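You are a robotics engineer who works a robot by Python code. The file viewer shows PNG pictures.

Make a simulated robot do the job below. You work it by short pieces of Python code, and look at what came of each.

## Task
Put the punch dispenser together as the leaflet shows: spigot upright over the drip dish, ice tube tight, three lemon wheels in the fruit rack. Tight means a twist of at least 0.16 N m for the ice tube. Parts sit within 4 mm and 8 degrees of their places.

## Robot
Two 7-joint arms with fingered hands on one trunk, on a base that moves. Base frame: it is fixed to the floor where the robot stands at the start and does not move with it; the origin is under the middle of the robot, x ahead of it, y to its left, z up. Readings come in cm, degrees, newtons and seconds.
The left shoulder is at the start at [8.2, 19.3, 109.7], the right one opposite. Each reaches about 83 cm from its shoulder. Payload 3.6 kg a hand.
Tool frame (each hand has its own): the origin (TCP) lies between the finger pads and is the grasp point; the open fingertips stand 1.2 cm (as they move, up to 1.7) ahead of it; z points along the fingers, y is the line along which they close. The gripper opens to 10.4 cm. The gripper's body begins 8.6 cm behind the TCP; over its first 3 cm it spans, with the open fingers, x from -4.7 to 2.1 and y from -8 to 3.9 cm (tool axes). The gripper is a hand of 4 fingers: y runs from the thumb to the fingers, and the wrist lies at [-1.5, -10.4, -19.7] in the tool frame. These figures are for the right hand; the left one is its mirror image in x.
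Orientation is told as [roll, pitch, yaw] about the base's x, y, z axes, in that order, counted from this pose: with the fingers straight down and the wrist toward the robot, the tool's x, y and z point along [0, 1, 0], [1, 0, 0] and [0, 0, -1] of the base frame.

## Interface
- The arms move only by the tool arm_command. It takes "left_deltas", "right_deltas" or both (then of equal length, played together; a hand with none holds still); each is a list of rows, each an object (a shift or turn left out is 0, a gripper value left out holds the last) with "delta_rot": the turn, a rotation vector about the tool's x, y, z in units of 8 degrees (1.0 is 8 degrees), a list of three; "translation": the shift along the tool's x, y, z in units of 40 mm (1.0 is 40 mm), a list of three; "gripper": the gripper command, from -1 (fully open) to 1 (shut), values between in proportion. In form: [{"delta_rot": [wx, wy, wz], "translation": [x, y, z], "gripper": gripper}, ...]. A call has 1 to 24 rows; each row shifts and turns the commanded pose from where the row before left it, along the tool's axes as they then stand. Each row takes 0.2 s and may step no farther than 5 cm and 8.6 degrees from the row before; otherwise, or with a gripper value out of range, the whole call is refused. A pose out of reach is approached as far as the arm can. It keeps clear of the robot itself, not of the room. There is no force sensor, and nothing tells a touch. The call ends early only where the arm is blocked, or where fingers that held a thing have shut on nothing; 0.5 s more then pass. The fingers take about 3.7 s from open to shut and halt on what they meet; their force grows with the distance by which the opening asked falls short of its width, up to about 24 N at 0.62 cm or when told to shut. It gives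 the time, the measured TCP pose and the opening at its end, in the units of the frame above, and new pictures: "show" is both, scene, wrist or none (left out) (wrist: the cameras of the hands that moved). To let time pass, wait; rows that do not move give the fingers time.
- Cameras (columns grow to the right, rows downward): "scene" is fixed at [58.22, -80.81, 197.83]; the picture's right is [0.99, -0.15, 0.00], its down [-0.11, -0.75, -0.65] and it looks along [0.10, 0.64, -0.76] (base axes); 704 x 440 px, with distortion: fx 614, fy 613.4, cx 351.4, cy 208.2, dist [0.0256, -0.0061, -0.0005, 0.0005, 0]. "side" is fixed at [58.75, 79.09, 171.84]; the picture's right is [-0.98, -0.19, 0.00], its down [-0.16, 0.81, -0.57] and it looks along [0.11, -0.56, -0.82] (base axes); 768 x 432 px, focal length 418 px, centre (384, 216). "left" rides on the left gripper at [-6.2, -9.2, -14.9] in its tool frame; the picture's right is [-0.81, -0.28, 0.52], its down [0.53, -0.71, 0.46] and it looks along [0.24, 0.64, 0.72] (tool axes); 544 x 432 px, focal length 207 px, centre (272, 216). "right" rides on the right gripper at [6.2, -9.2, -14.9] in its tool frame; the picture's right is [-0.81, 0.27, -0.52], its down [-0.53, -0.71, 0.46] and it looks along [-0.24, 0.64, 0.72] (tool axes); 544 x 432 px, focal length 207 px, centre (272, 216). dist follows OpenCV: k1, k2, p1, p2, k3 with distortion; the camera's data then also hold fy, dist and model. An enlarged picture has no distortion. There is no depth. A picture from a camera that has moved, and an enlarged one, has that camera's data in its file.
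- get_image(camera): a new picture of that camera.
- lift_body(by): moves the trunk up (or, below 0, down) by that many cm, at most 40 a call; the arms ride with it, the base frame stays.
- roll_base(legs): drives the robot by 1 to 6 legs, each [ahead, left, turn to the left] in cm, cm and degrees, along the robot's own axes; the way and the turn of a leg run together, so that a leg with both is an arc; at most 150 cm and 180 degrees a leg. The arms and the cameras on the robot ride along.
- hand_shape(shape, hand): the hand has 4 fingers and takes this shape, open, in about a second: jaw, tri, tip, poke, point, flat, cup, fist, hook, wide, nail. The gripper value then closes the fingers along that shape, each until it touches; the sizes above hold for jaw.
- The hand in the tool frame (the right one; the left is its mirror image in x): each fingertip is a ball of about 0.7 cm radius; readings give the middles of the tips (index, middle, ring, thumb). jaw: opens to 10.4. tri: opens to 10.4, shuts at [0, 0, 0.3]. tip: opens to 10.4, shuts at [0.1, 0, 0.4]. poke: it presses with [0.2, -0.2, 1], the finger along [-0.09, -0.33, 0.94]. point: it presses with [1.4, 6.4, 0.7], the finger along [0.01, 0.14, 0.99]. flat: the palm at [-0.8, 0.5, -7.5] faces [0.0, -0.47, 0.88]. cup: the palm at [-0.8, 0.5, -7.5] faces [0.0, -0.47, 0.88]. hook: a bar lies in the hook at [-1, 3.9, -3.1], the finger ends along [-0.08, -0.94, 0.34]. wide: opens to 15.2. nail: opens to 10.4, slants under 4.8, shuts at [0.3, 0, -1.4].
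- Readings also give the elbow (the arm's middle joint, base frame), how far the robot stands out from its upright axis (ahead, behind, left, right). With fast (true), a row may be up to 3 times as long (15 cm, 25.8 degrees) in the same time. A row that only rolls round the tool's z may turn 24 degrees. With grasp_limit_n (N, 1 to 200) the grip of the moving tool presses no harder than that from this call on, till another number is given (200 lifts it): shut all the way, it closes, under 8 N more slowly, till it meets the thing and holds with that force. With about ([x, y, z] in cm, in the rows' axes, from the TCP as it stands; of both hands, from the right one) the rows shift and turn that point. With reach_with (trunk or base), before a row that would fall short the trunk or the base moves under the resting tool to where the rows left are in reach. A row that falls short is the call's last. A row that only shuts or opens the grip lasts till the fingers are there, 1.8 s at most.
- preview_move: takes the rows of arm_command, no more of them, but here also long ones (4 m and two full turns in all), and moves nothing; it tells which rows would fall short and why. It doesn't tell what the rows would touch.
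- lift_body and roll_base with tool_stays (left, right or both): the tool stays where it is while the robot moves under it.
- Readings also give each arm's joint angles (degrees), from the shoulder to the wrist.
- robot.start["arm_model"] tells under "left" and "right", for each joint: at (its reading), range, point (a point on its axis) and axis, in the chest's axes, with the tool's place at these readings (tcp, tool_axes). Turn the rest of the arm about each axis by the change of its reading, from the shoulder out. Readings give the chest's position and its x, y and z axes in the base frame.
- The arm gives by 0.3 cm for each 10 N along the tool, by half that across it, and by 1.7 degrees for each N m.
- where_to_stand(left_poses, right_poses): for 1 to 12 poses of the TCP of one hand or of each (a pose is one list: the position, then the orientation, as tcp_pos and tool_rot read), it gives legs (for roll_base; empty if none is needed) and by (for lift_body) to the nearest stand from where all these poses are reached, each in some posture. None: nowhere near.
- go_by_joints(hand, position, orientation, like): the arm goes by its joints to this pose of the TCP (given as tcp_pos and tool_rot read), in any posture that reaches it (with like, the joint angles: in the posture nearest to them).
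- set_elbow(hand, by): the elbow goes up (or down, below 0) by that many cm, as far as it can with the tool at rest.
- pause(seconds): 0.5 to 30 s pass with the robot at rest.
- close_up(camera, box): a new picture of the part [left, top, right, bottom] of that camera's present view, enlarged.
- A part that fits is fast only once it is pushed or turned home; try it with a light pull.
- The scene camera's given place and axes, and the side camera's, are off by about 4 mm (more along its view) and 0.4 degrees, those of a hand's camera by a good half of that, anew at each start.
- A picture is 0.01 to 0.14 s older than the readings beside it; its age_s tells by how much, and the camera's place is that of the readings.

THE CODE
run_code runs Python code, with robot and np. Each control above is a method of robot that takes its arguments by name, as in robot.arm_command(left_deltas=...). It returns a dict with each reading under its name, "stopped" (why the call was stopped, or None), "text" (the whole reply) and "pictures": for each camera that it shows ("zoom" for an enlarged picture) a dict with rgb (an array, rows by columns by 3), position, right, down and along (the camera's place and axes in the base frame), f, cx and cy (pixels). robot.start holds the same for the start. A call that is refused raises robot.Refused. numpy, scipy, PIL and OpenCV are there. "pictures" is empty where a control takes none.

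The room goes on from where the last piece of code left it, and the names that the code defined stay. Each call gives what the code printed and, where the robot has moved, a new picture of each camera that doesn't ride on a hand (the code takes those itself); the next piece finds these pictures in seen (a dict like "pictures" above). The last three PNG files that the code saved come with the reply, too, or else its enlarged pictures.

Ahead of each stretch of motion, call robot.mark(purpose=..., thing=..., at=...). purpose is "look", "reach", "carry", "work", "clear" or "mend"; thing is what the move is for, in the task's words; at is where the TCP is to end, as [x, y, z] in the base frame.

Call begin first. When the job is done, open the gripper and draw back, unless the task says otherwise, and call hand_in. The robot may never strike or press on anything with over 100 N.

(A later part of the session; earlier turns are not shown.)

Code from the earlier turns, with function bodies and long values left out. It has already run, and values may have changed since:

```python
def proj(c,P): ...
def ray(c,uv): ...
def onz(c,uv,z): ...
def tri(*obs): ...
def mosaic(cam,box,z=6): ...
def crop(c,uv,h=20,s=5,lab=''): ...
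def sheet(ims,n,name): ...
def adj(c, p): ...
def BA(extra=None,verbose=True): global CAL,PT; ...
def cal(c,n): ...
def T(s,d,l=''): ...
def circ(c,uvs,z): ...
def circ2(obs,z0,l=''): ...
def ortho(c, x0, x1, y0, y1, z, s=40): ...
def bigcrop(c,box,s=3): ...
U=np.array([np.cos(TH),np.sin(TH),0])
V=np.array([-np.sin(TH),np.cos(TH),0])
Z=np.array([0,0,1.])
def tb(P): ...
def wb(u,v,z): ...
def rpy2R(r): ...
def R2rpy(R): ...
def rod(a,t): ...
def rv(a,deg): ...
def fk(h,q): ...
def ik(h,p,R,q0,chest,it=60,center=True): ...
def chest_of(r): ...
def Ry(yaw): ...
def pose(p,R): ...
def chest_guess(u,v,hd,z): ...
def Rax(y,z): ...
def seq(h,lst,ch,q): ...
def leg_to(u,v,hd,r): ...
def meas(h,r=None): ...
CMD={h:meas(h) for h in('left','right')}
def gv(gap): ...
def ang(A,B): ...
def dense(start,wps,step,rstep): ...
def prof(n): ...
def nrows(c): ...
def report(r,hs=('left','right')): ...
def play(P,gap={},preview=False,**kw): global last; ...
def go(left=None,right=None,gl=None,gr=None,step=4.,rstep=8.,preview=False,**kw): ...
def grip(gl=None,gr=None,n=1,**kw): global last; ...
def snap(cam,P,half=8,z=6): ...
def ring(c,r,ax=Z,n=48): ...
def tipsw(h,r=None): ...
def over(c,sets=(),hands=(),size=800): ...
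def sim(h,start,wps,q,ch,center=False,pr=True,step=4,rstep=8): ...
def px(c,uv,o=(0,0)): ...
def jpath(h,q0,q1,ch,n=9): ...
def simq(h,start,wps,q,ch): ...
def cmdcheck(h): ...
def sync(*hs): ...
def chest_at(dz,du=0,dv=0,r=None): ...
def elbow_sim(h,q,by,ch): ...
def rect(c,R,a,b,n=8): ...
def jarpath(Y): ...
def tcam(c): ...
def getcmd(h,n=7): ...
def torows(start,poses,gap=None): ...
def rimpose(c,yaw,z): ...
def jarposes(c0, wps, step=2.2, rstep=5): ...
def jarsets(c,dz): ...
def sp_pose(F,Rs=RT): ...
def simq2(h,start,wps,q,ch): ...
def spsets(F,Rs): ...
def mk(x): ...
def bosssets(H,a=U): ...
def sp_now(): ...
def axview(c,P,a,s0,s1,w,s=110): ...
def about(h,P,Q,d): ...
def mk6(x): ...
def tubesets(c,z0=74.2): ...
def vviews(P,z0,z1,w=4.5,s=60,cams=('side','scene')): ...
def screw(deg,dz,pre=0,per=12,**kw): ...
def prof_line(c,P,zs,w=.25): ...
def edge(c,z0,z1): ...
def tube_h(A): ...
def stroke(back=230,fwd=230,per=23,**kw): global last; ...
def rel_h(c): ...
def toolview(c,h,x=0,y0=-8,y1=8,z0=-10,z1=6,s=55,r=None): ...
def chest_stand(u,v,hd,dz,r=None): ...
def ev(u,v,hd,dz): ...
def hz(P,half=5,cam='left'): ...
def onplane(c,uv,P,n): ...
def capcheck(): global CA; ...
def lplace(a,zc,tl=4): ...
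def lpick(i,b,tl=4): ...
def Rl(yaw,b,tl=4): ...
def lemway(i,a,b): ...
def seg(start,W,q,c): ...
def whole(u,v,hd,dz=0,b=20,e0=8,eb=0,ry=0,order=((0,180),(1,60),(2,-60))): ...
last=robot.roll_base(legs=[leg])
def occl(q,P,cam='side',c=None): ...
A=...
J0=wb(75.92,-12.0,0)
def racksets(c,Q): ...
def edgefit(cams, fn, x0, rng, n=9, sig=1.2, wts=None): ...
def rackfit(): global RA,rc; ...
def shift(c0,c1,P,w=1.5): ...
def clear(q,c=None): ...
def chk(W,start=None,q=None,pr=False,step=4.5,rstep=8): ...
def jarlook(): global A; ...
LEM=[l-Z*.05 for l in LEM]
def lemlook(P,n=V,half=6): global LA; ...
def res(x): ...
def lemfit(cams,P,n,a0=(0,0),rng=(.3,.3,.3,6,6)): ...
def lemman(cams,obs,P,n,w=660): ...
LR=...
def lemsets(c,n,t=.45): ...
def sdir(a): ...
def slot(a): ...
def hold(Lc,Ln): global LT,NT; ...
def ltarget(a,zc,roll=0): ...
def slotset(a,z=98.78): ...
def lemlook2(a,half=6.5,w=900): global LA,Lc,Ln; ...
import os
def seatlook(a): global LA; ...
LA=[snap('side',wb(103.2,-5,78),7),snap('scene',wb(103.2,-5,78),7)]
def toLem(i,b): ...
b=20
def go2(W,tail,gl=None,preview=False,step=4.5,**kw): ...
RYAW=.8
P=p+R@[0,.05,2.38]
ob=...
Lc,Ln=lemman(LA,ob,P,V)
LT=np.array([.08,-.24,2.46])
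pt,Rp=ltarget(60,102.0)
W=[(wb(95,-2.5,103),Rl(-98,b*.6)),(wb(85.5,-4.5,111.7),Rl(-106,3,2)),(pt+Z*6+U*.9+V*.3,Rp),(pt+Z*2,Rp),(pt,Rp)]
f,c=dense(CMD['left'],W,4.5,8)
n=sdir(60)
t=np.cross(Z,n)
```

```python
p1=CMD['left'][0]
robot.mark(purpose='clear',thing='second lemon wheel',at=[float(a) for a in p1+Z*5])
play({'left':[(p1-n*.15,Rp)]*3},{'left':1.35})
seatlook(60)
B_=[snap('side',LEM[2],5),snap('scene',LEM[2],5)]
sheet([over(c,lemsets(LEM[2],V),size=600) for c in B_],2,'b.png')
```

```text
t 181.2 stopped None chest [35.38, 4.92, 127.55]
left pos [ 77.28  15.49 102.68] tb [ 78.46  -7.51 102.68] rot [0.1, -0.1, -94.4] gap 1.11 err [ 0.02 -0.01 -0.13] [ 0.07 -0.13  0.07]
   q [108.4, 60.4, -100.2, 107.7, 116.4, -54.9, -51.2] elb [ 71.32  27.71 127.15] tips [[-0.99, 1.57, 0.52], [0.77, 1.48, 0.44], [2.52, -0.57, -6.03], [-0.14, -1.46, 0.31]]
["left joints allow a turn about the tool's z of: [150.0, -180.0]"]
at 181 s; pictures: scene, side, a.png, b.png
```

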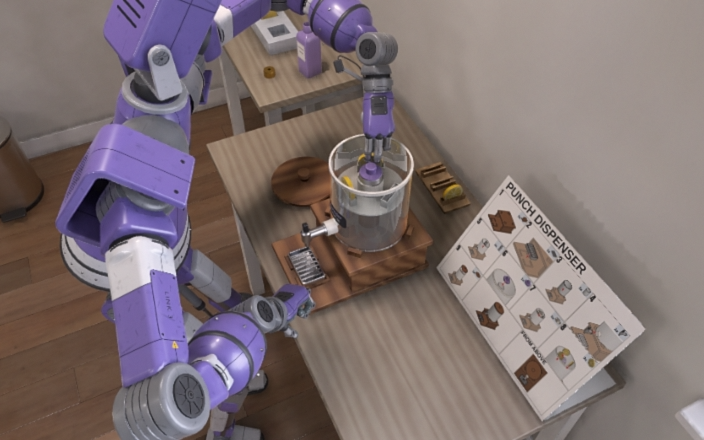

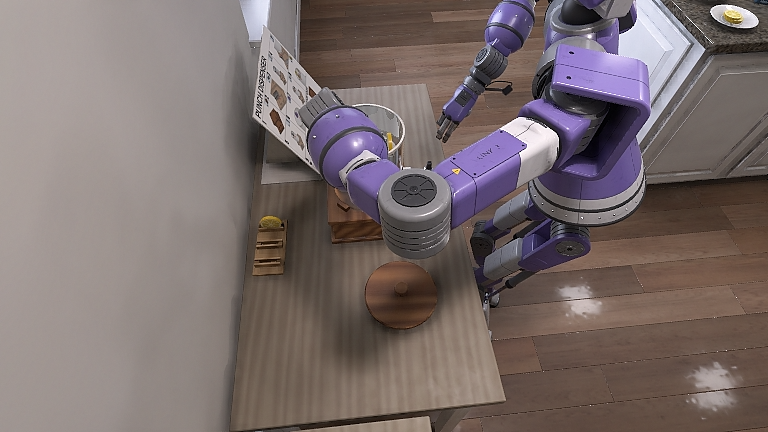

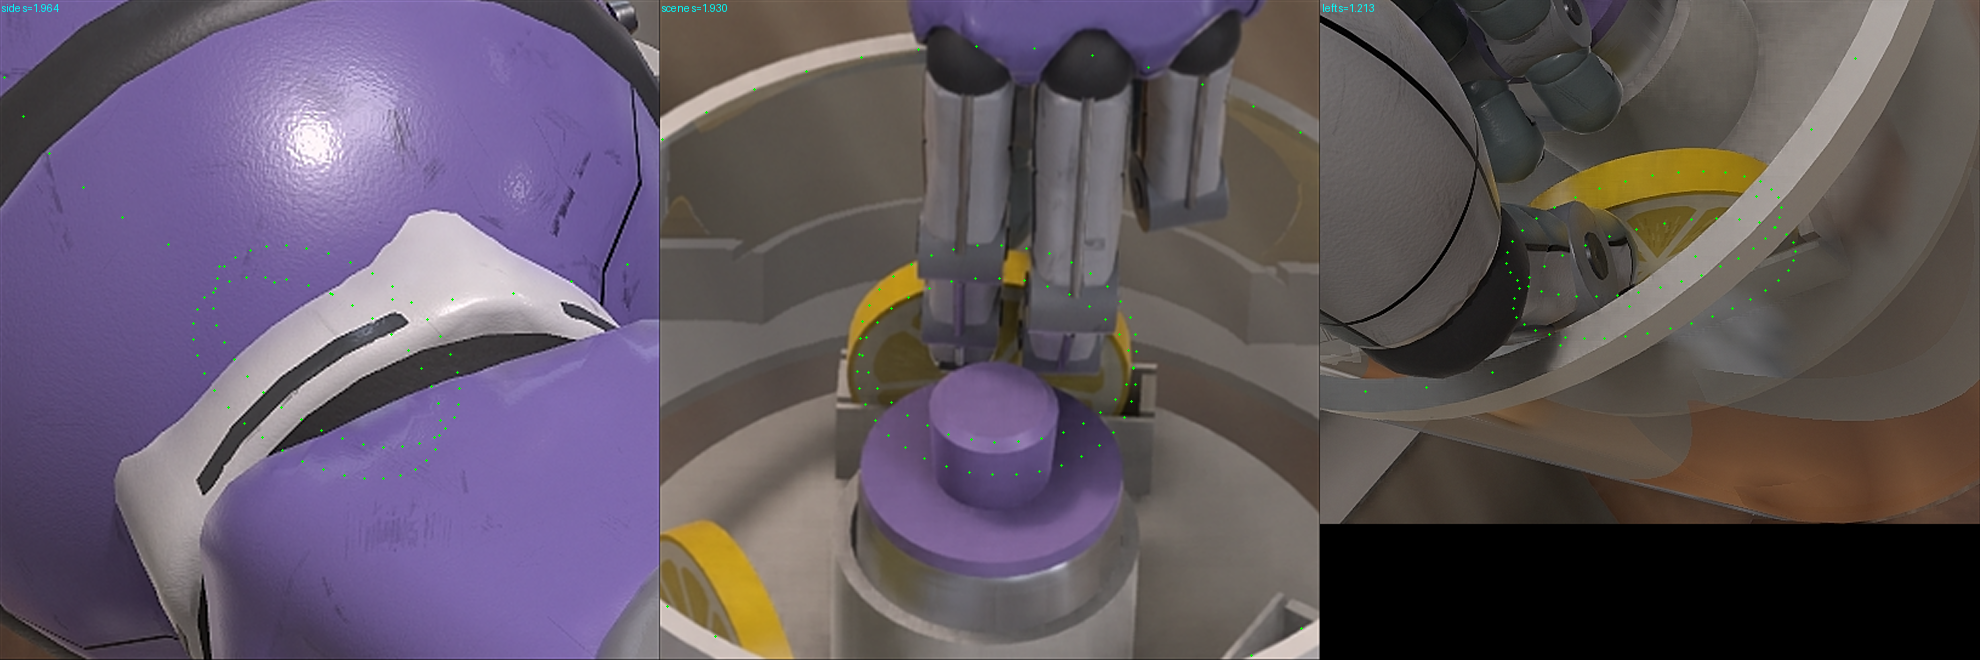

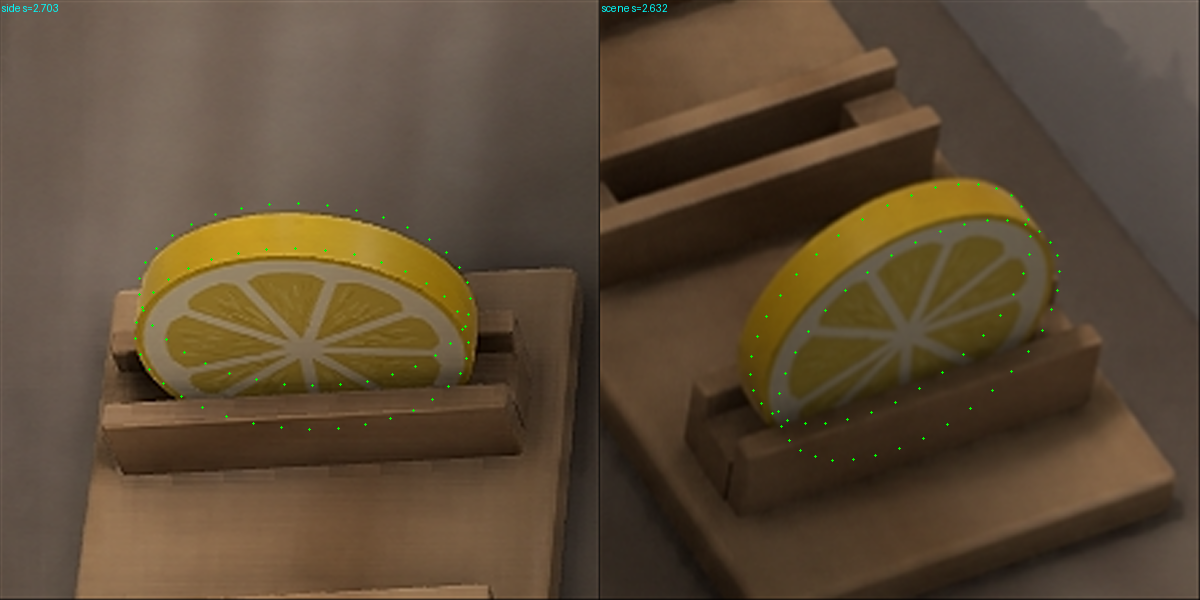

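```python
LEM[2]=LEM[2]+V*.16-U*.06
b=20;pk,Rk=toLem(2,b);p1=CMD['left'][0]
W=[(p1+Z*2+n*.15,Rp),(p1+Z*4+U*1,Rp),(wb(84,-7,107.8),Rl(-106,3,1)),(wb(94.5,-7,101),Rl(-98,b*.6)),(pk-Rk[:,2]*8,Rk),(pk-Rk[:,2]*2.6,Rk)]
tail=[(pk-Rk[:,2]*d,Rk) for d in(1.2,0)]
chk(W+tail)
if go2(W,tail,preview=True):
    robot.mark(purpose='reach',thing='third lemon wheel',at=[float(a) for a in pk])
    go2(W,tail,gl=(2.5,3))
    def jarlook(ls=(180,60)):
        global A
        A=[snap('side',J0+Z*100,10.5),snap('scene',J0+Z*100,10.5)]
        sheet([over(c,sum([lemsets(slot(a)+Z*(96.78+LR),sdir(a)) for a in ls],[])+sum([slotset(a) for a in(180,60,-60)],[])+[ring(J0+Z*105,9.01),ring(J0+Z*102.21,2.45,n=30)],size=1000) for c in A],2,'a.png')
    jarlook();lemlook(LEM[2])
```

```text
11 rows; end [ 78.  26. -87.  31. 121. -35. -92.] min [  78.   26. -102.   31.  106.  -61.  -92.] max [114.  61. -87. 108. 121. -29. -50.] (np.float64(5.2), 'fa-jar')
13 rows: every row is in reach
left fingertips at the last pose, as now bent (base frame): [[99.9, 20.8, 79.2], [101.4, 21.4, 79.8], [100.4, 22.8, 86.4], [99.7, 23.7, 79.8]]
t 184.4 stopped None chest [35.39, 4.97, 127.54]
left pos [99.92 22.45 80.29] tb [102.14  -7.39  80.29] rot [20.1, 3.9, -71.9] gap 2.35 err [-0.2   0.1   0.23] [ 0.15 -0.01 -0.07]
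   q [78.0, 27.5, -86.4, 33.3, 118.4, -35.0, -89.5] elb [ 73.26  12.01 113.22] tips [[-0.9, 1.87, 0.45], [0.75, 1.87, 0.33], [2.57, -0.64, -5.47], [-0.01, -1.99, 0.35]]
["left joints allow a turn about the tool's z of: [0.0, -10.0]"]
at 184 s; pictures: scene, side, a.png, b.png
```

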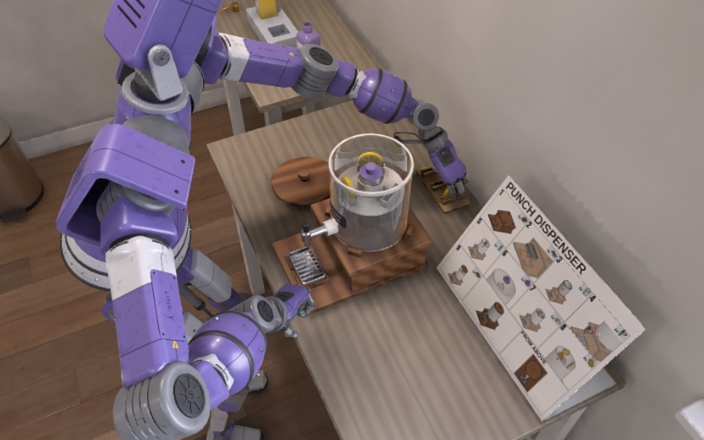

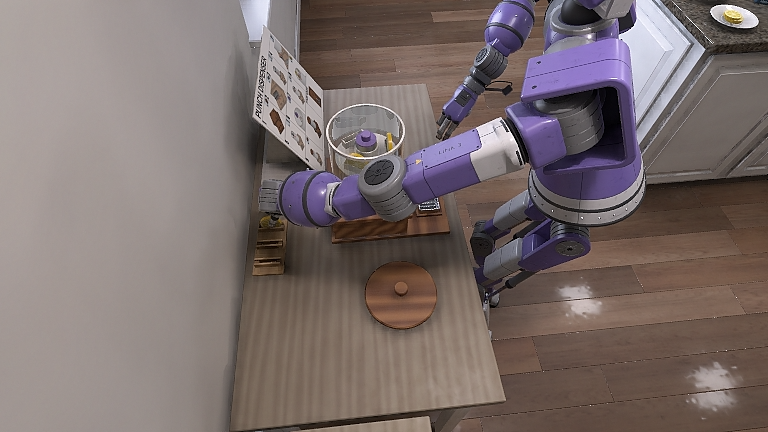

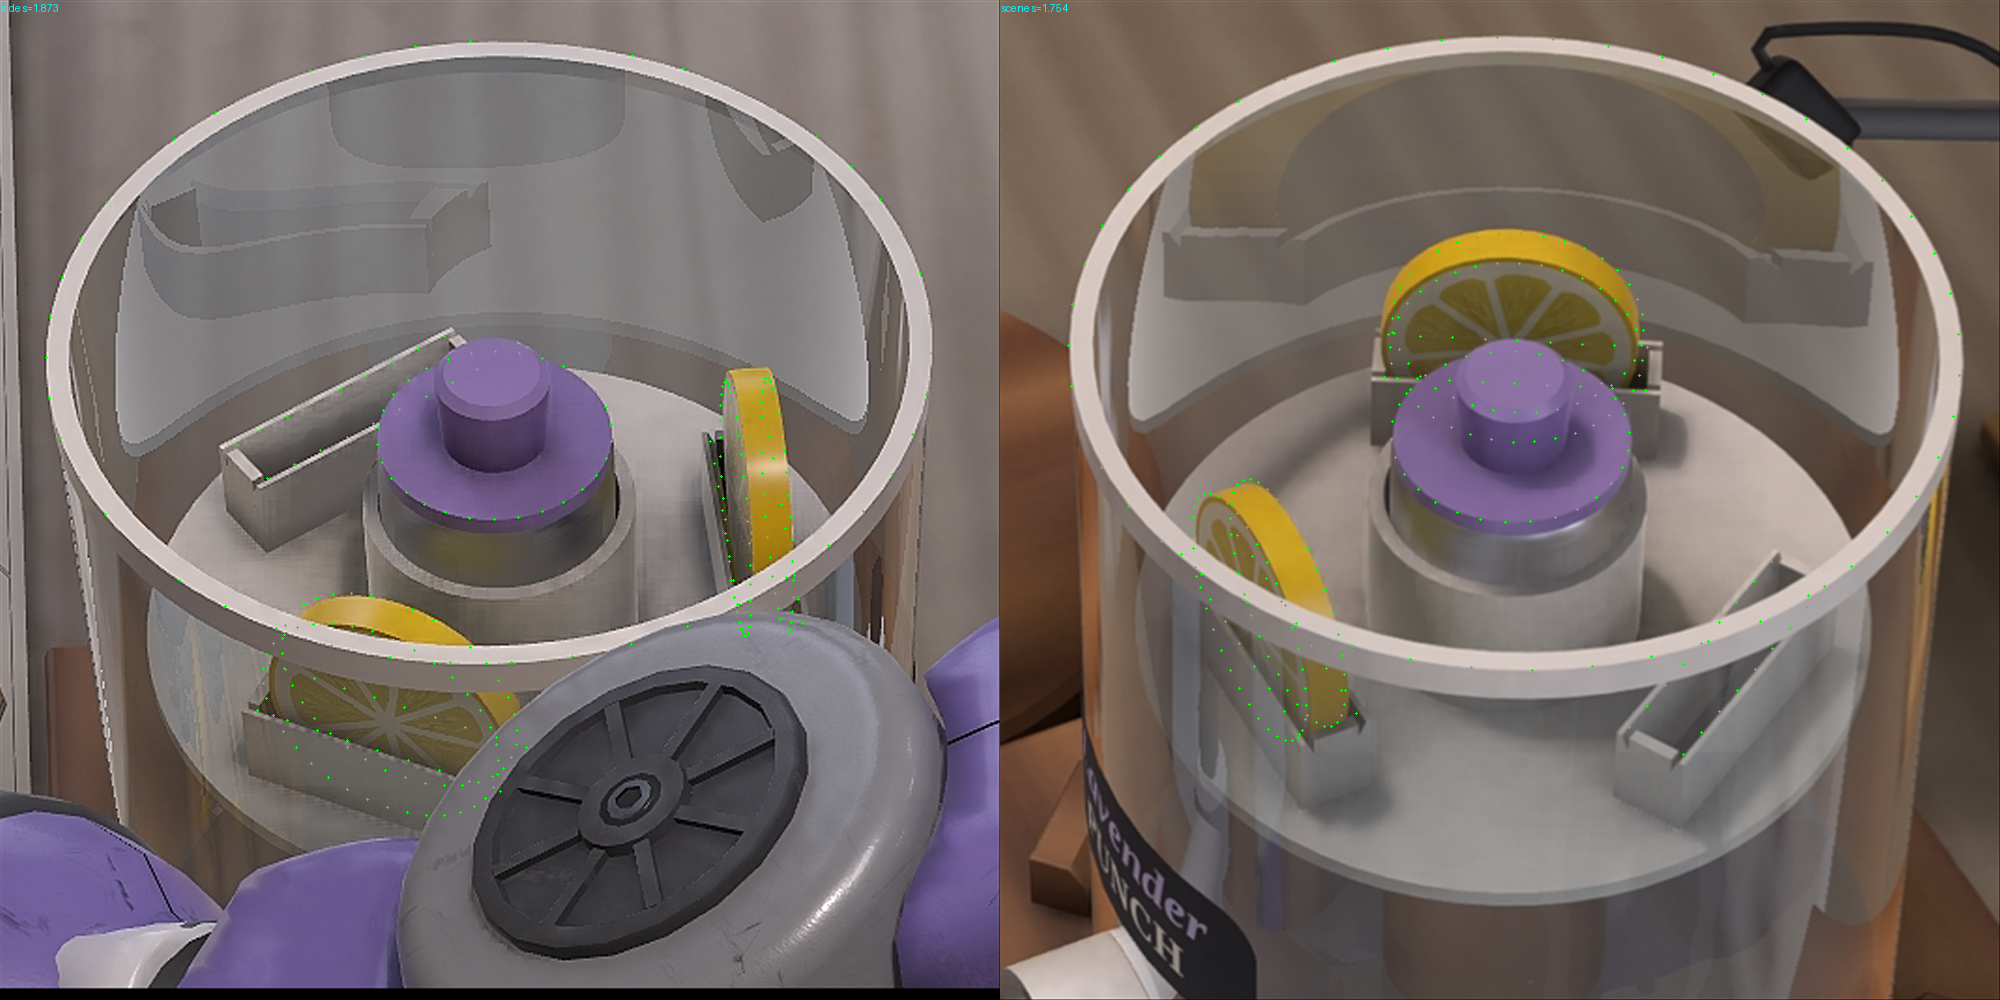

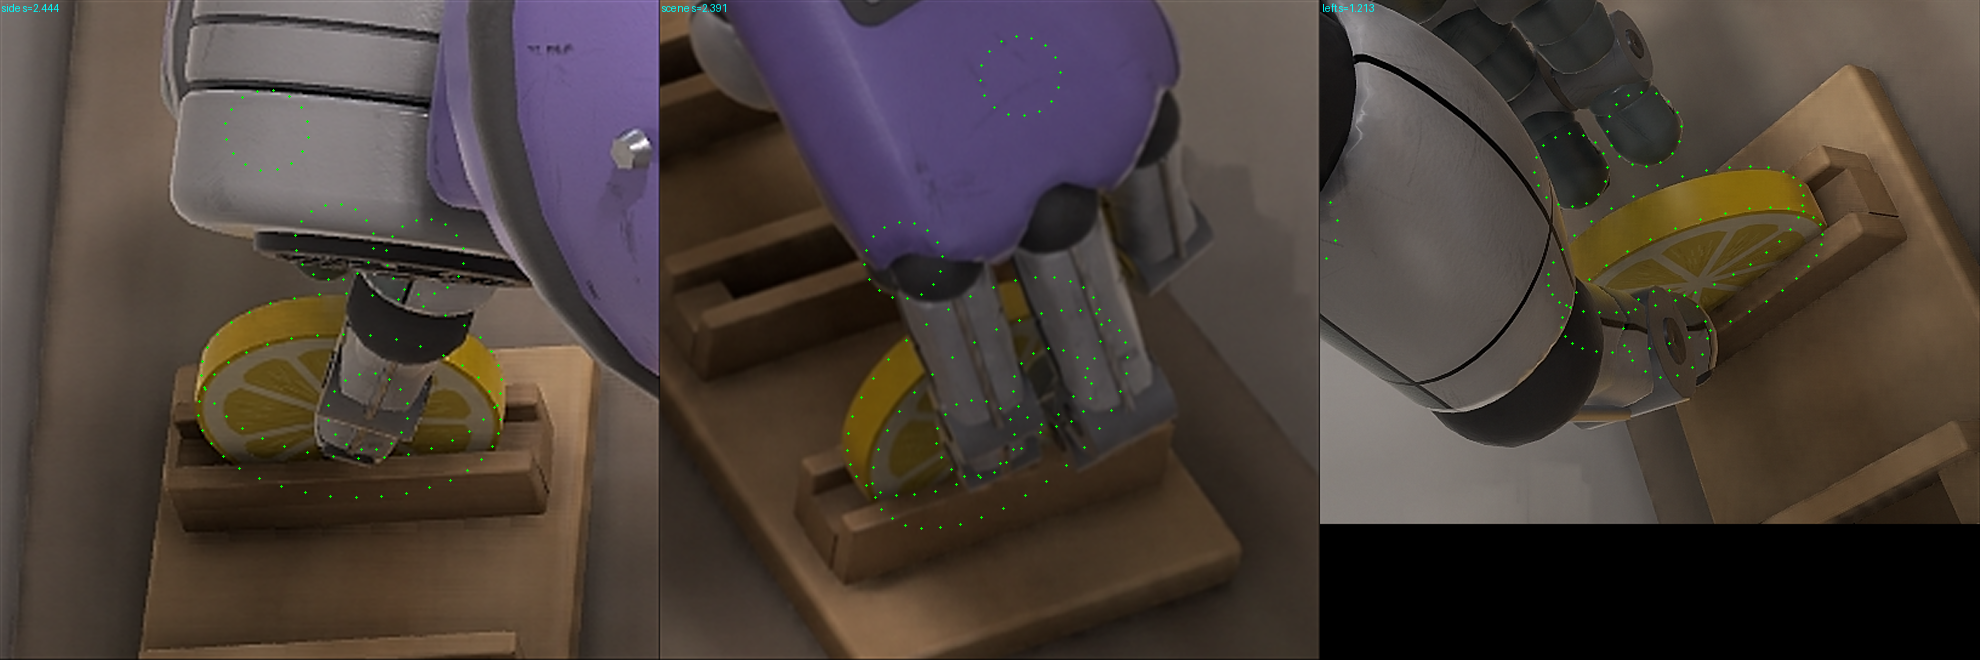

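```python
grip(gl=0,grasp_limit_n=6)
p1=CMD['left'][0];T=np.array(last['left_fingertips']);wd=T[:2,1].mean()-T[3,1];print(wd)
robot.mark(purpose='carry',thing='third lemon wheel',at=[float(a) for a in ltarget(-60,100.3)[0]])
if 1.75<wd<2.5:
    play({'left':[(p1+Z*d-V*.08,Rk) for d in(.4,1.2,2.2,3.4)]})
p,R=CMD['left'];P=p+R@LT;lemlook(P,V)
sheet([over(c,lemsets(P,R@NT),size=660) for c in LA],3,'b.png')
```

```text
t 185.9 stopped None chest [35.4, 4.96, 127.53]
left pos [99.91 22.42 80.26] tb [102.13  -7.41  80.26] rot [20.1, 3.9, -71.9] gap 0.41 err [-0.21  0.07  0.2 ] [ 0.15 -0.01 -0.07]
   q [78.1, 27.6, -86.5, 33.4, 118.4, -34.9, -89.3] elb [ 72.9   11.68 113.17] tips [[-0.92, 0.96, 0.36], [0.82, 0.98, 0.41], [2.48, -0.65, -5.86], [0.04, -0.96, 0.31]]
["left joints allow a turn about the tool's z of: [0.0, -10.0]"]
1.93
t 187.1 stopped None chest [35.39, 4.97, 127.54]
left pos [100.29  22.32  83.53] tb [102.46  -7.62  83.53] rot [20.1, 4.1, -71.7] gap 0.43 err [0.15 0.05 0.07] [0.34 0.05 0.13]
   q [82.0, 32.4, -89.9, 43.3, 113.7, -34.4, -79.7] elb [ 73.95  14.16 115.01] tips [[-0.92, 0.96, 0.36], [0.82, 0.98, 0.41], [2.52, -0.46, -6.47], [0.04, -0.96, 0.31]]
["left joints allow a turn about the tool's z of: [10.0, -10.0]"]
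at 187 s; pictures: scene, side, b.png
```

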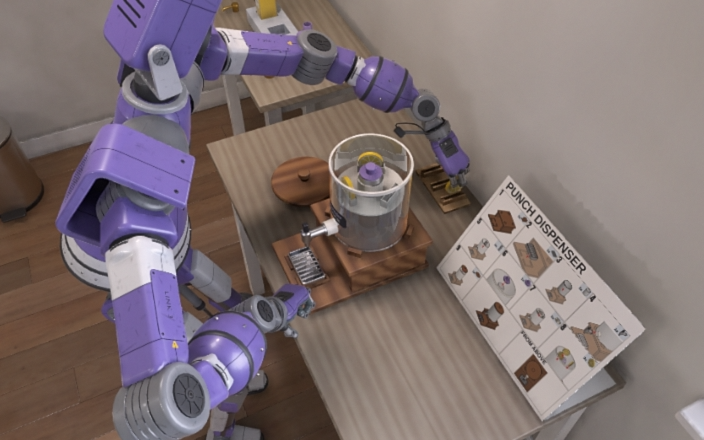

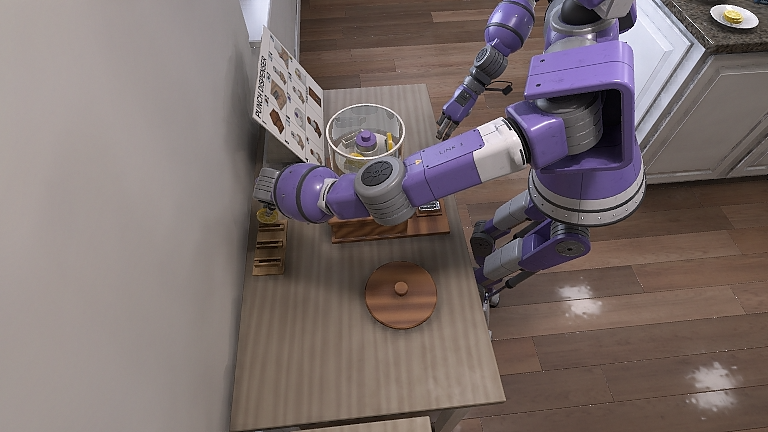

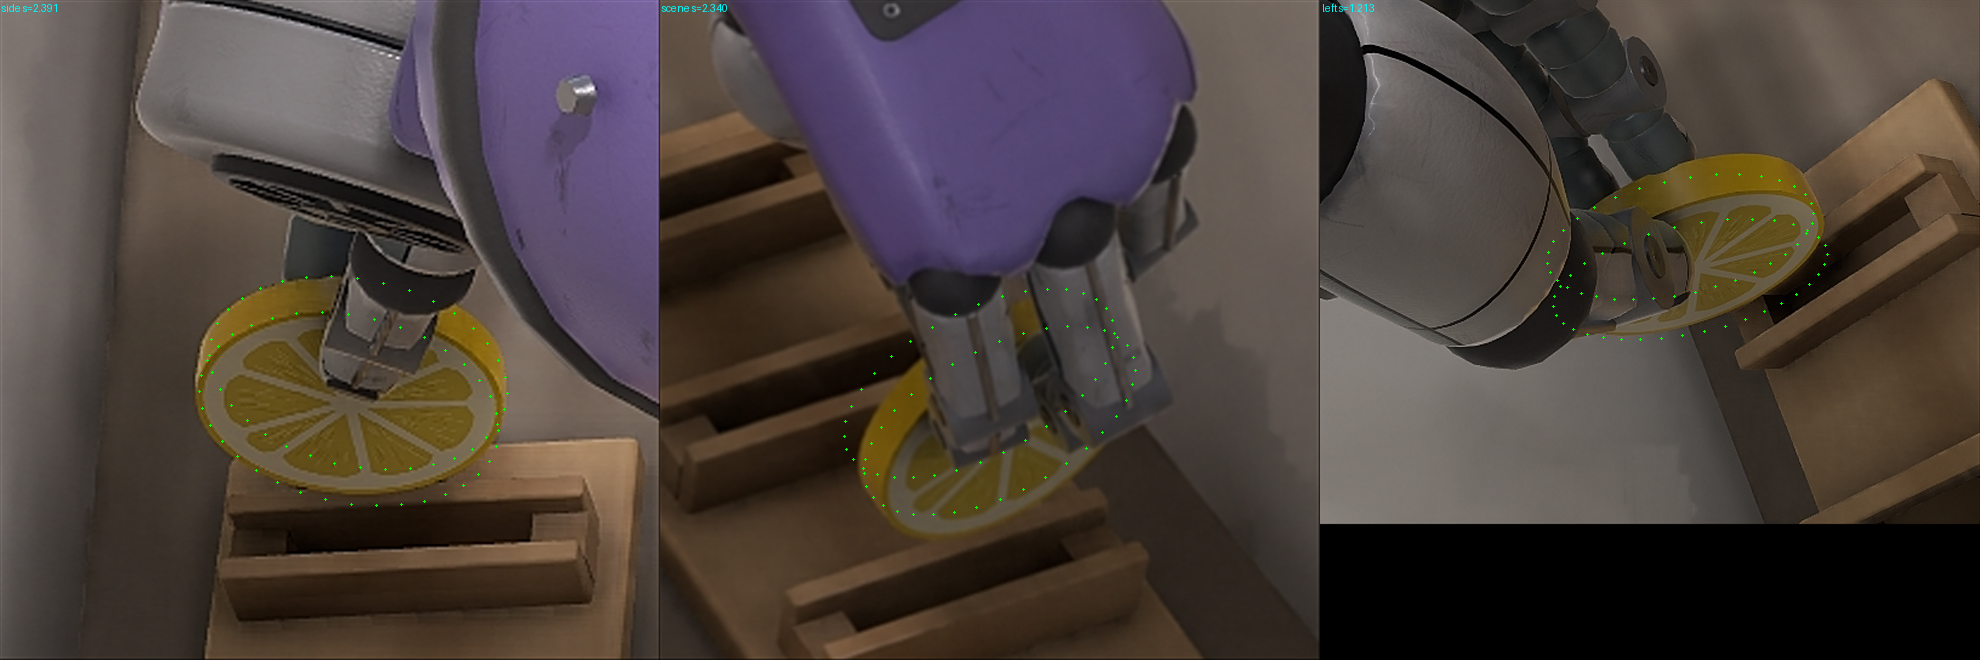

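```python
ob=[(0,1,[(196,395),(212,440),(270,479),(350,494),(430,484),(485,450),(501,410),(480,365),(320,313),(260,320),(215,350)]),(0,0,[(348,402)]),(0,-1,[(205,330),(250,291),(310,278),(465,307),(495,345)]),
(1,1,[(881,490),(898,526),(945,539),(1000,525),(1060,488),(1100,448),(900,430)]),(1,-1,[(858,460),(880,400),(915,366)]),
(2,1,[(1824,215),(1790,191),(1730,197),(1670,217),(1800,268),(1750,305),(1690,327)]),(2,-1,[(1760,154),(1700,160),(1640,181),(1800,166)])]
Lc,Ln=lemman(LA,ob,P,V);hold(Lc,Ln)
p,R=meas('left');print('vs measured',(Lc-p)@R)
pt,Rp=ltarget(-60,102.0);print(tb(pt),R2rpy(Rp))
W=[(wb(97,-7,97),Rl(-112,b*.6)),(wb(90,-8.5,109.5),Rl(-150,3,2)),(wb(82.5,-12,111.5),Rl(-192,0,0)),(pt+Z*5+V*.6+U*.3,rv(Z,8)@Rp),(pt+Z*2,Rp),(pt,Rp)]
chk(W,pr=True)
f,c=dense(CMD['left'],W,4.5,8);o=[]
for a in prof(nrows(c)):
    p,R=f(a);Q=np.vstack(lemsets(p+R@LT,R@NT));rr=np.linalg.norm((Q-J0)[:,:2],axis=1);o.append(round(np.hypot(rr-8.8,np.maximum(Q[:,2]-105,0)).min(),1))
print(np.array(o))
go(left=W+[(pt-Z*2,Rp)],preview=True,step=4.5)
```

```text
lemon [103.31  -7.47  81.09] normal yaw 89.3 elev 3.2 res 7.6 bias [-0.11 -0.07 -0.25]
in tool [0.13 0.03 2.58] [ 0.03 -1.    0.02]
vs measured [-0.04  0.04  2.59]
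[ 78.81 -16.55 104.58] [  0.04   1.26 139.31]
[ 85  35 -91  49 113 -37 -78] e 0.0 m 47 tcp [102.  -7.  86.] elb [ 74.  16. 117.] wr [ 97.   2. 105.]
[ 90  39 -93  56 112 -44 -77] e 0.0 m 52 tcp [100.  -7.  90.] elb [ 75.  17. 119.] wr [ 97.   2. 110.]
[ 95  42 -93  61 113 -53 -78] e 0.0 m 51 tcp [98. -7. 94.] elb [ 75.  18. 122.] wr [ 97.   1. 114.]
[ 99  42 -92  62 114 -62 -80] e 0.0 m 50 tcp [97. -7. 98.] elb [ 75.  19. 123.] wr [ 97.   1. 118.]
[102  42 -92  63 117 -71 -85] e 0.0 m 44 tcp [ 95.  -7. 101.] elb [ 75.  18. 125.] wr [ 98.   0. 122.]
[105  40 -91  61 119 -79 -89] e 0.0 m 36 tcp [ 94.  -7. 104.] elb [ 76.  18. 126.] wr [ 98.  -1. 125.]
[107  38 -90  60 121 -87 -93] e 0.0 m 28 tcp [ 93.  -8. 107.] elb [ 76.  16. 127.] wr [ 98.  -2. 127.]
[109  36 -90  57 122 -94 -97] e 0.0 m 21 tcp [ 91.  -8. 109.] elb [ 76.  15. 128.] wr [ 98.  -3. 129.]
[ 110   33  -90   56  123  -99 -102] e 0.0 m 16 tcp [ 90.  -9. 110.] elb [ 76.  14. 128.] wr [ 98.  -5. 130.]
[ 110   32  -90   56  124 -103 -106] e 0.0 m 12 tcp [ 88.  -9. 110.] elb [ 76.  13. 129.] wr [ 97.  -7. 131.]
[ 111   30  -90   58  124 -107 -109] e 0.0 m 8 tcp [ 87. -10. 111.] elb [ 76.  12. 129.] wr [ 96.  -9. 131.]
[ 111   28  -90   59  124 -110 -113] e 0.0 m 5 tcp [ 85. -10. 111.] elb [ 76.  11. 129.] wr [ 95. -11. 131.]
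[ 111   26  -90   60  124 -113 -117] e 0.0 m 2 tcp [ 84. -11. 111.] elb [ 76.  10. 129.] wr [ 94. -13. 131.]
[ 112   24  -91   60  124 -115 -122] e 0.0 m 0 tcp [ 83. -12. 111.] elb [ 76.   8. 130.] wr [ 93. -15. 131.]
[ 114   21  -96   61  126 -115 -128] e 0.1 m 0 tcp [ 82. -13. 111.] elb [ 76.   7. 131.] wr [ 91. -17. 131.]
[ 116   19 -100   62  126 -115 -134] e 0.1 m 0 tcp [ 81. -13. 111.] elb [ 75.   6. 131.] wr [ 90. -19. 131.]
[ 117   16 -103   63  126 -115 -140] e 0.1 m 0 tcp [ 80. -14. 111.] elb [ 75.   5. 132.] wr [ 88. -21. 131.]
[ 118   14 -104   65  124 -115 -146] e 0.0 m 0 tcp [ 80. -15. 110.] elb [ 75.   4. 132.] wr [ 86. -23. 130.]
[ 118   12 -105   66  122 -115 -152] e 0.0 m 0 tcp [ 79. -16. 110.] elb [ 74.   3. 132.] wr [ 85. -24. 130.]
[ 116   10 -107   67  117 -113 -158] e 0.0 m 2 tcp [ 79. -17. 107.] elb [ 74.   2. 131.] wr [ 83. -26. 127.]
[ 114   10 -108   67  116 -111 -158] e 0.0 m 4 tcp [ 79. -17. 105.] elb [ 74.   1. 130.] wr [ 83. -26. 125.]
21 rows; end [ 114.   10. -108.   67.  116. -111. -158.] min [  85.   10. -108.   49.  112. -115. -158.] max [118.  42. -90.  67. 126. -37. -77.] (np.float64(6.8), 'wr-wall')
[15.5 14.  12.5 11.   9.7  8.4  7.2  6.1  5.   3.7  2.1  0.9  1.1  2.
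  2.6  3.1  3.3  3.2  2.8  2.3  2.3]
22 rows: every row is in reach
left fingertips at the last pose, as now bent (base frame): [[80.1, 8.3, 102.1], [78.9, 7.0, 102.1], [78.9, 4.9, 109.0], [80.9, 6.4, 102.2]]
at 187 s; pictures: scene, side, c.png
```

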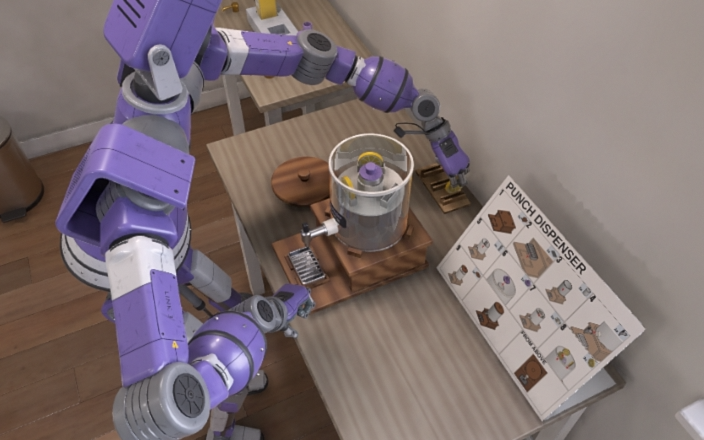

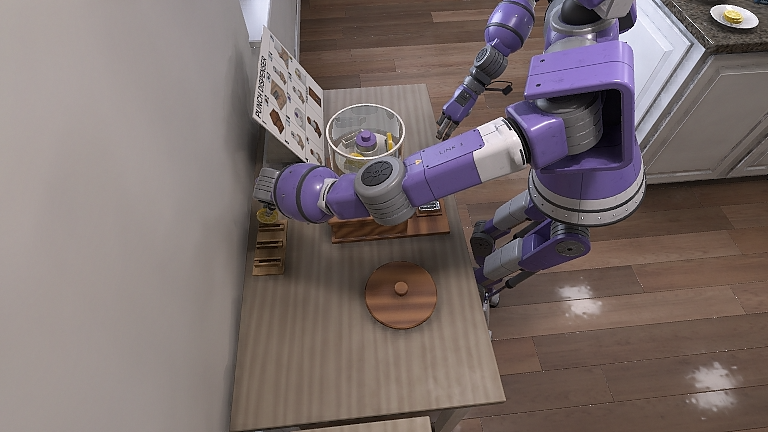

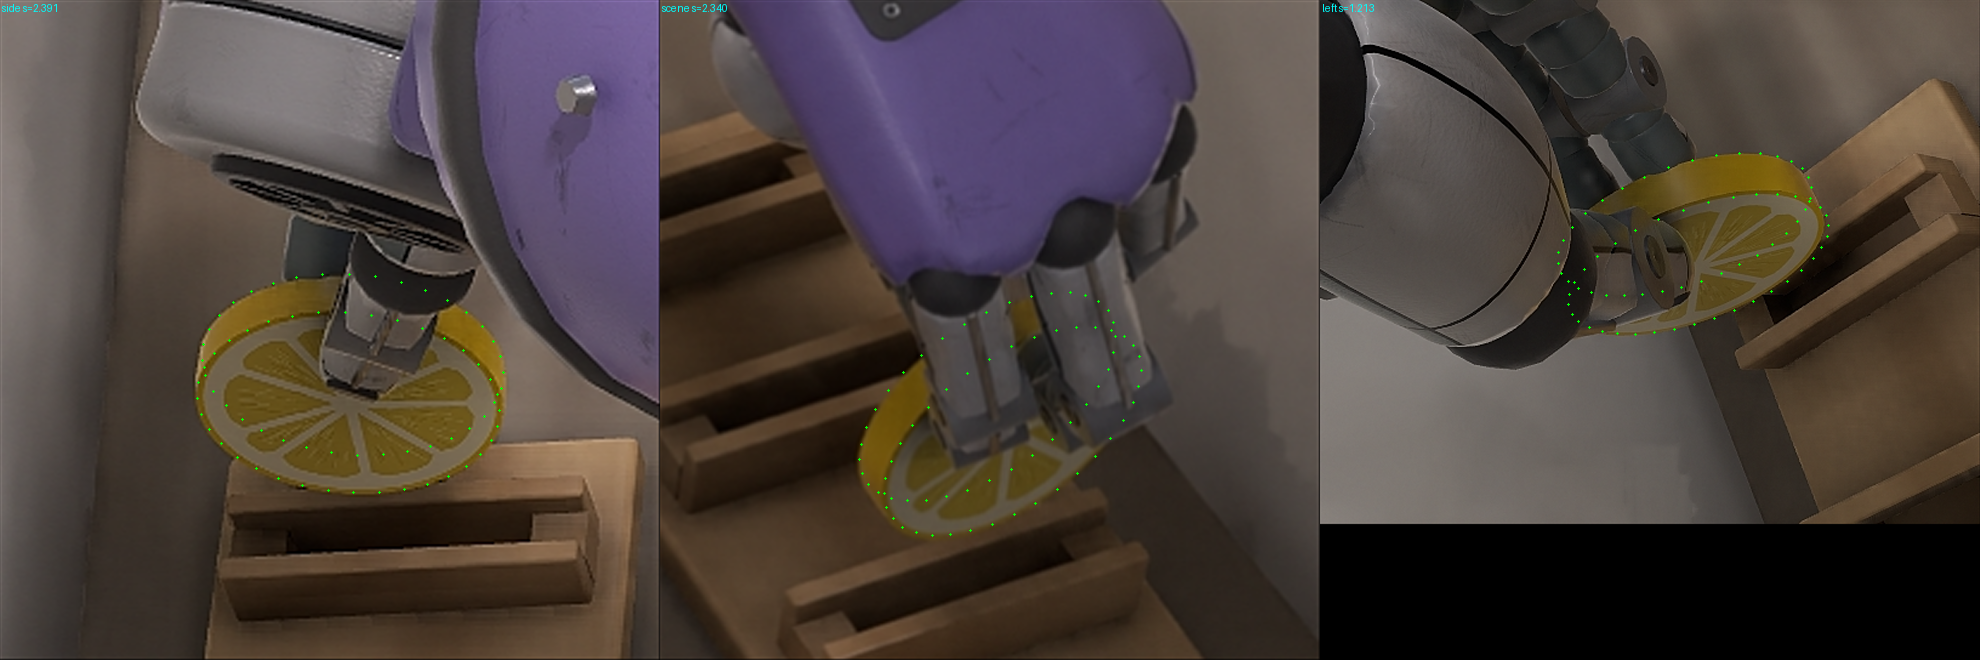

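```python
LT=np.array([.05,.03,2.58]);pt,Rp=ltarget(-60,102.0)
W=[(wb(97,-7,97),Rl(-112,b*.6)),(wb(90.5,-8.5,110.2),Rl(-150,3,5)),(wb(82.8,-12,111.9),Rl(-192,0,7)),(pt+Z*5+V*.8+U*.2,rv(Z,8)@Rp@rv([1,0,0],3)),(pt+Z*2,Rp),(pt,Rp)]
chk(W)
f,c=dense(CMD['left'],W,4.5,8);o=[]
for a in prof(nrows(c)):
    p,R=f(a);Q=np.vstack(lemsets(p+R@LT,R@NT));rr=np.linalg.norm((Q-J0)[:,:2],axis=1);o.append(round(np.hypot(rr-8.8,np.maximum(Q[:,2]-105,0)).min(),1))
print(np.array(o))
if min(o)>1.1 and go(left=W+[(pt-Z*2,Rp)],preview=True,step=4.5):
    go(left=W,step=4.5)
    lemlook2(-60)
```

```text
21 rows; end [ 112.   10. -104.   67.  113. -113. -157.] min [  85.   10. -104.   49.  112. -115. -157.] max [116.  42. -90.  71. 121. -37. -77.] (np.float64(7.0), 'heel-wall')
[15.4 13.9 12.3 10.9  9.7  8.6  7.5  6.7  5.7  4.5  3.   1.7  1.6  1.9
  2.4  2.9  3.2  3.2  2.8  2.3  2.3]
22 rows: every row is in reach
left fingertips at the last pose, as now bent (base frame): [[80.0, 8.2, 102.1], [78.9, 6.9, 102.1], [78.8, 4.8, 109.0], [80.9, 6.3, 102.2]]
t 191.7 stopped None chest [35.35, 4.99, 127.62]
left pos [ 80.13   6.83 104.71] tb [ 78.68 -16.62 104.71] rot [-0.3, 1.4, 139.4] gap 0.21 err [-0.05 -0.04  0.13] [ 0.17 -0.33  0.1 ]
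   q [113.5, 10.0, -107.3, 67.3, 115.7, -111.3, -157.6] elb [ 74.68   1.57 130.07] tips [[-0.92, 0.96, 0.36], [0.82, 0.98, 0.41], [2.63, -0.35, -6.55], [0.1, -0.9, 0.41]]
["left joints allow a turn about the tool's z of: [20.0, -150.0]"]
at 192 s; pictures: scene, side, a.png, b.png
```

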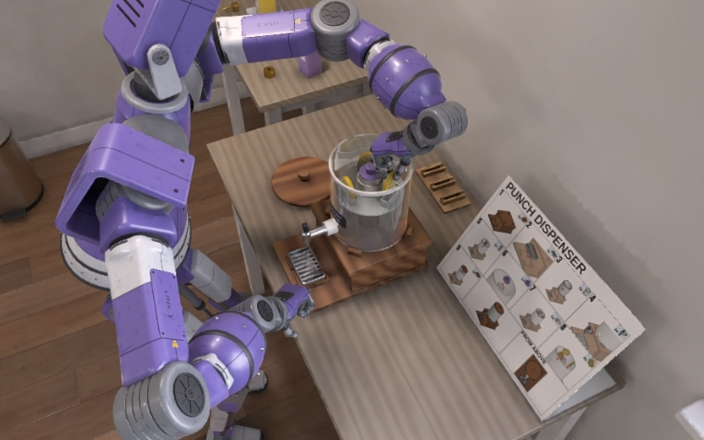

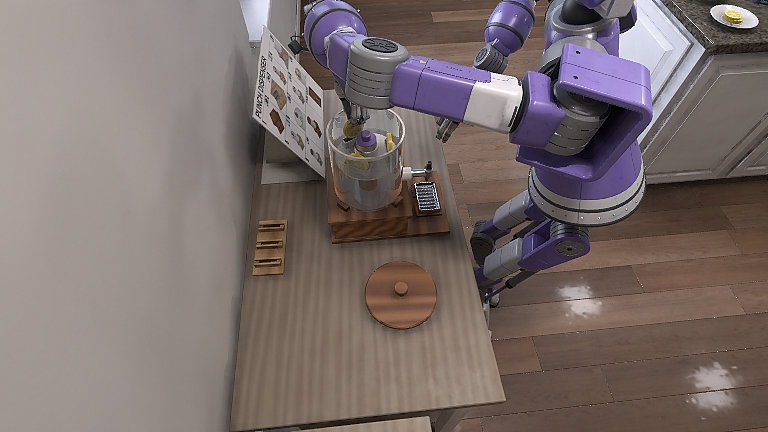

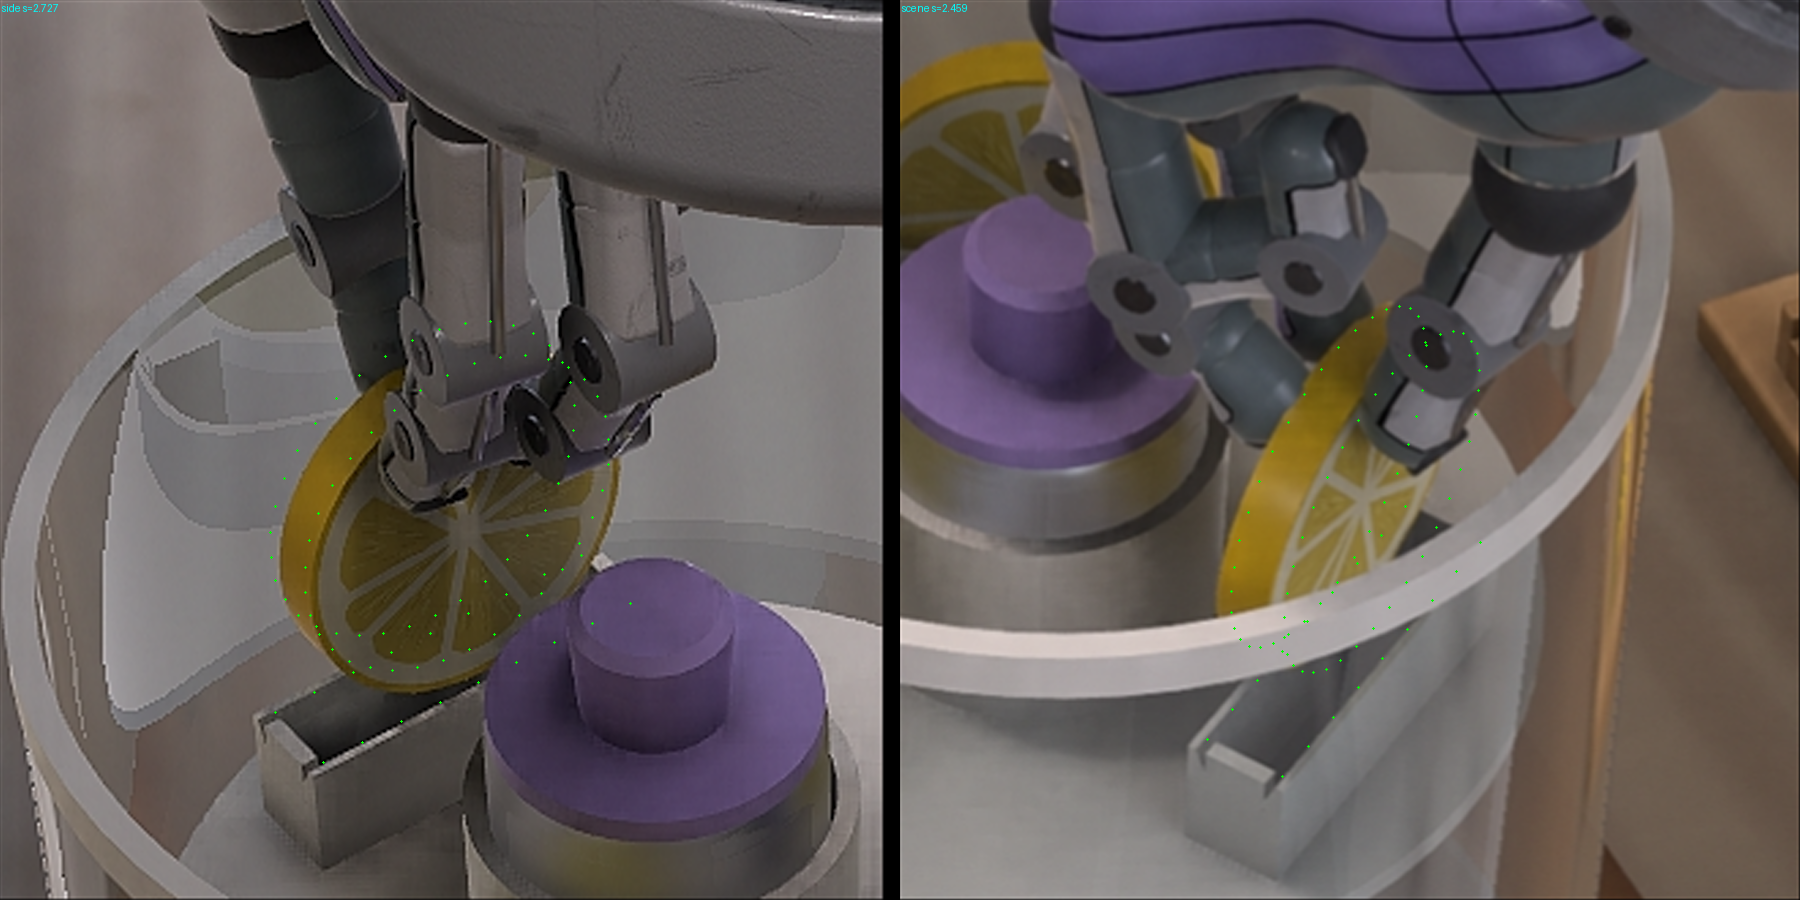

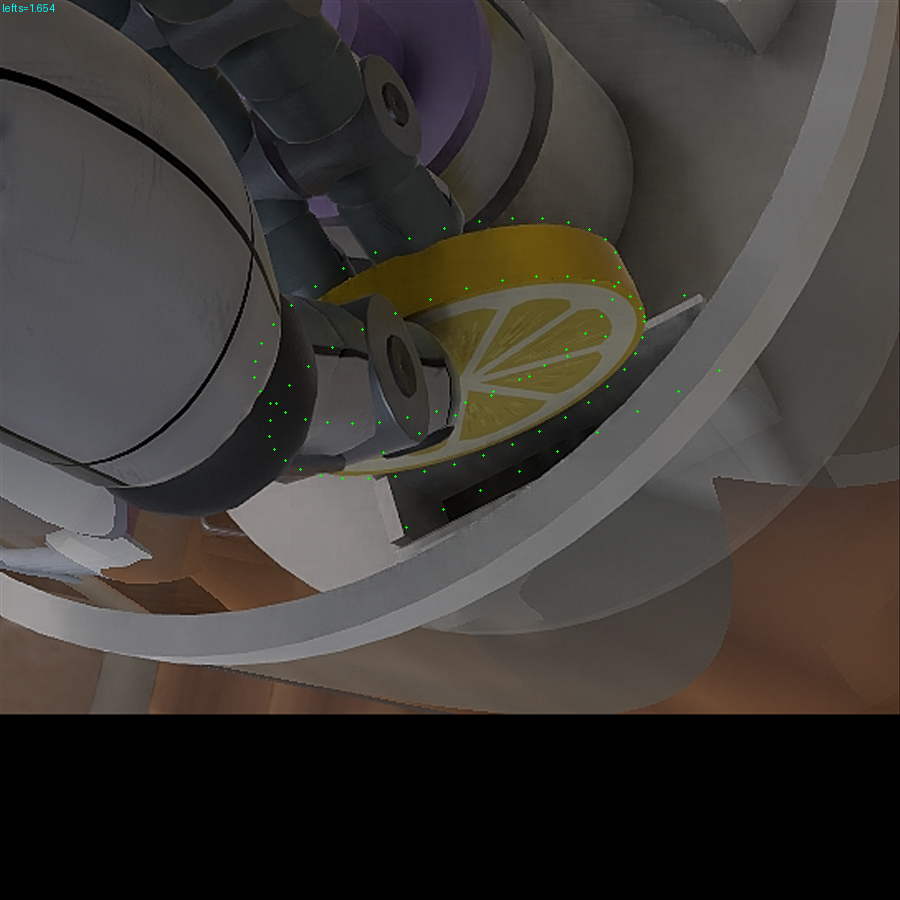

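```python
ob=[(0,1,[(311,595),(325,650),(360,684),(410,693),(470,680),(590,560),(620,485),(335,510),(375,452)]),(0,0,[(464,536)]),(0,-1,[(280,560),(300,480),(345,415),(390,375)]),
(1,1,[(1272,595),(1295,520),(1330,455),(1362,412),(1430,490),(1395,555)]),(1,0,[(1363,501)]),(1,-1,[(1217,595),(1240,510),(1280,425),(1330,360),(1380,318)])]
Lc,Ln=lemman(LA[:2],ob,Lc,Ln,900)
n=sdir(-60);t=np.cross(Z,n);d=Lc-slot(-60);print('radial',d@n,'tang',d@t,'bottom radial',d@n+Ln[2]*2.7,'slot yaw',-60+RYAW)
```

```text
lemon [ 78.61 -16.39 101.8 ] normal yaw -59.3 elev -3.2 res 5.7 bias [-0. -0. -0.]
in tool [0.   0.31 2.77] [ 0.03 -1.    0.08]
radial -0.278234850981002 tang 0.04000227791313313 bottom radial -0.42807520319117554 slot yaw -59.2
at 192 s; pictures: c.png
```

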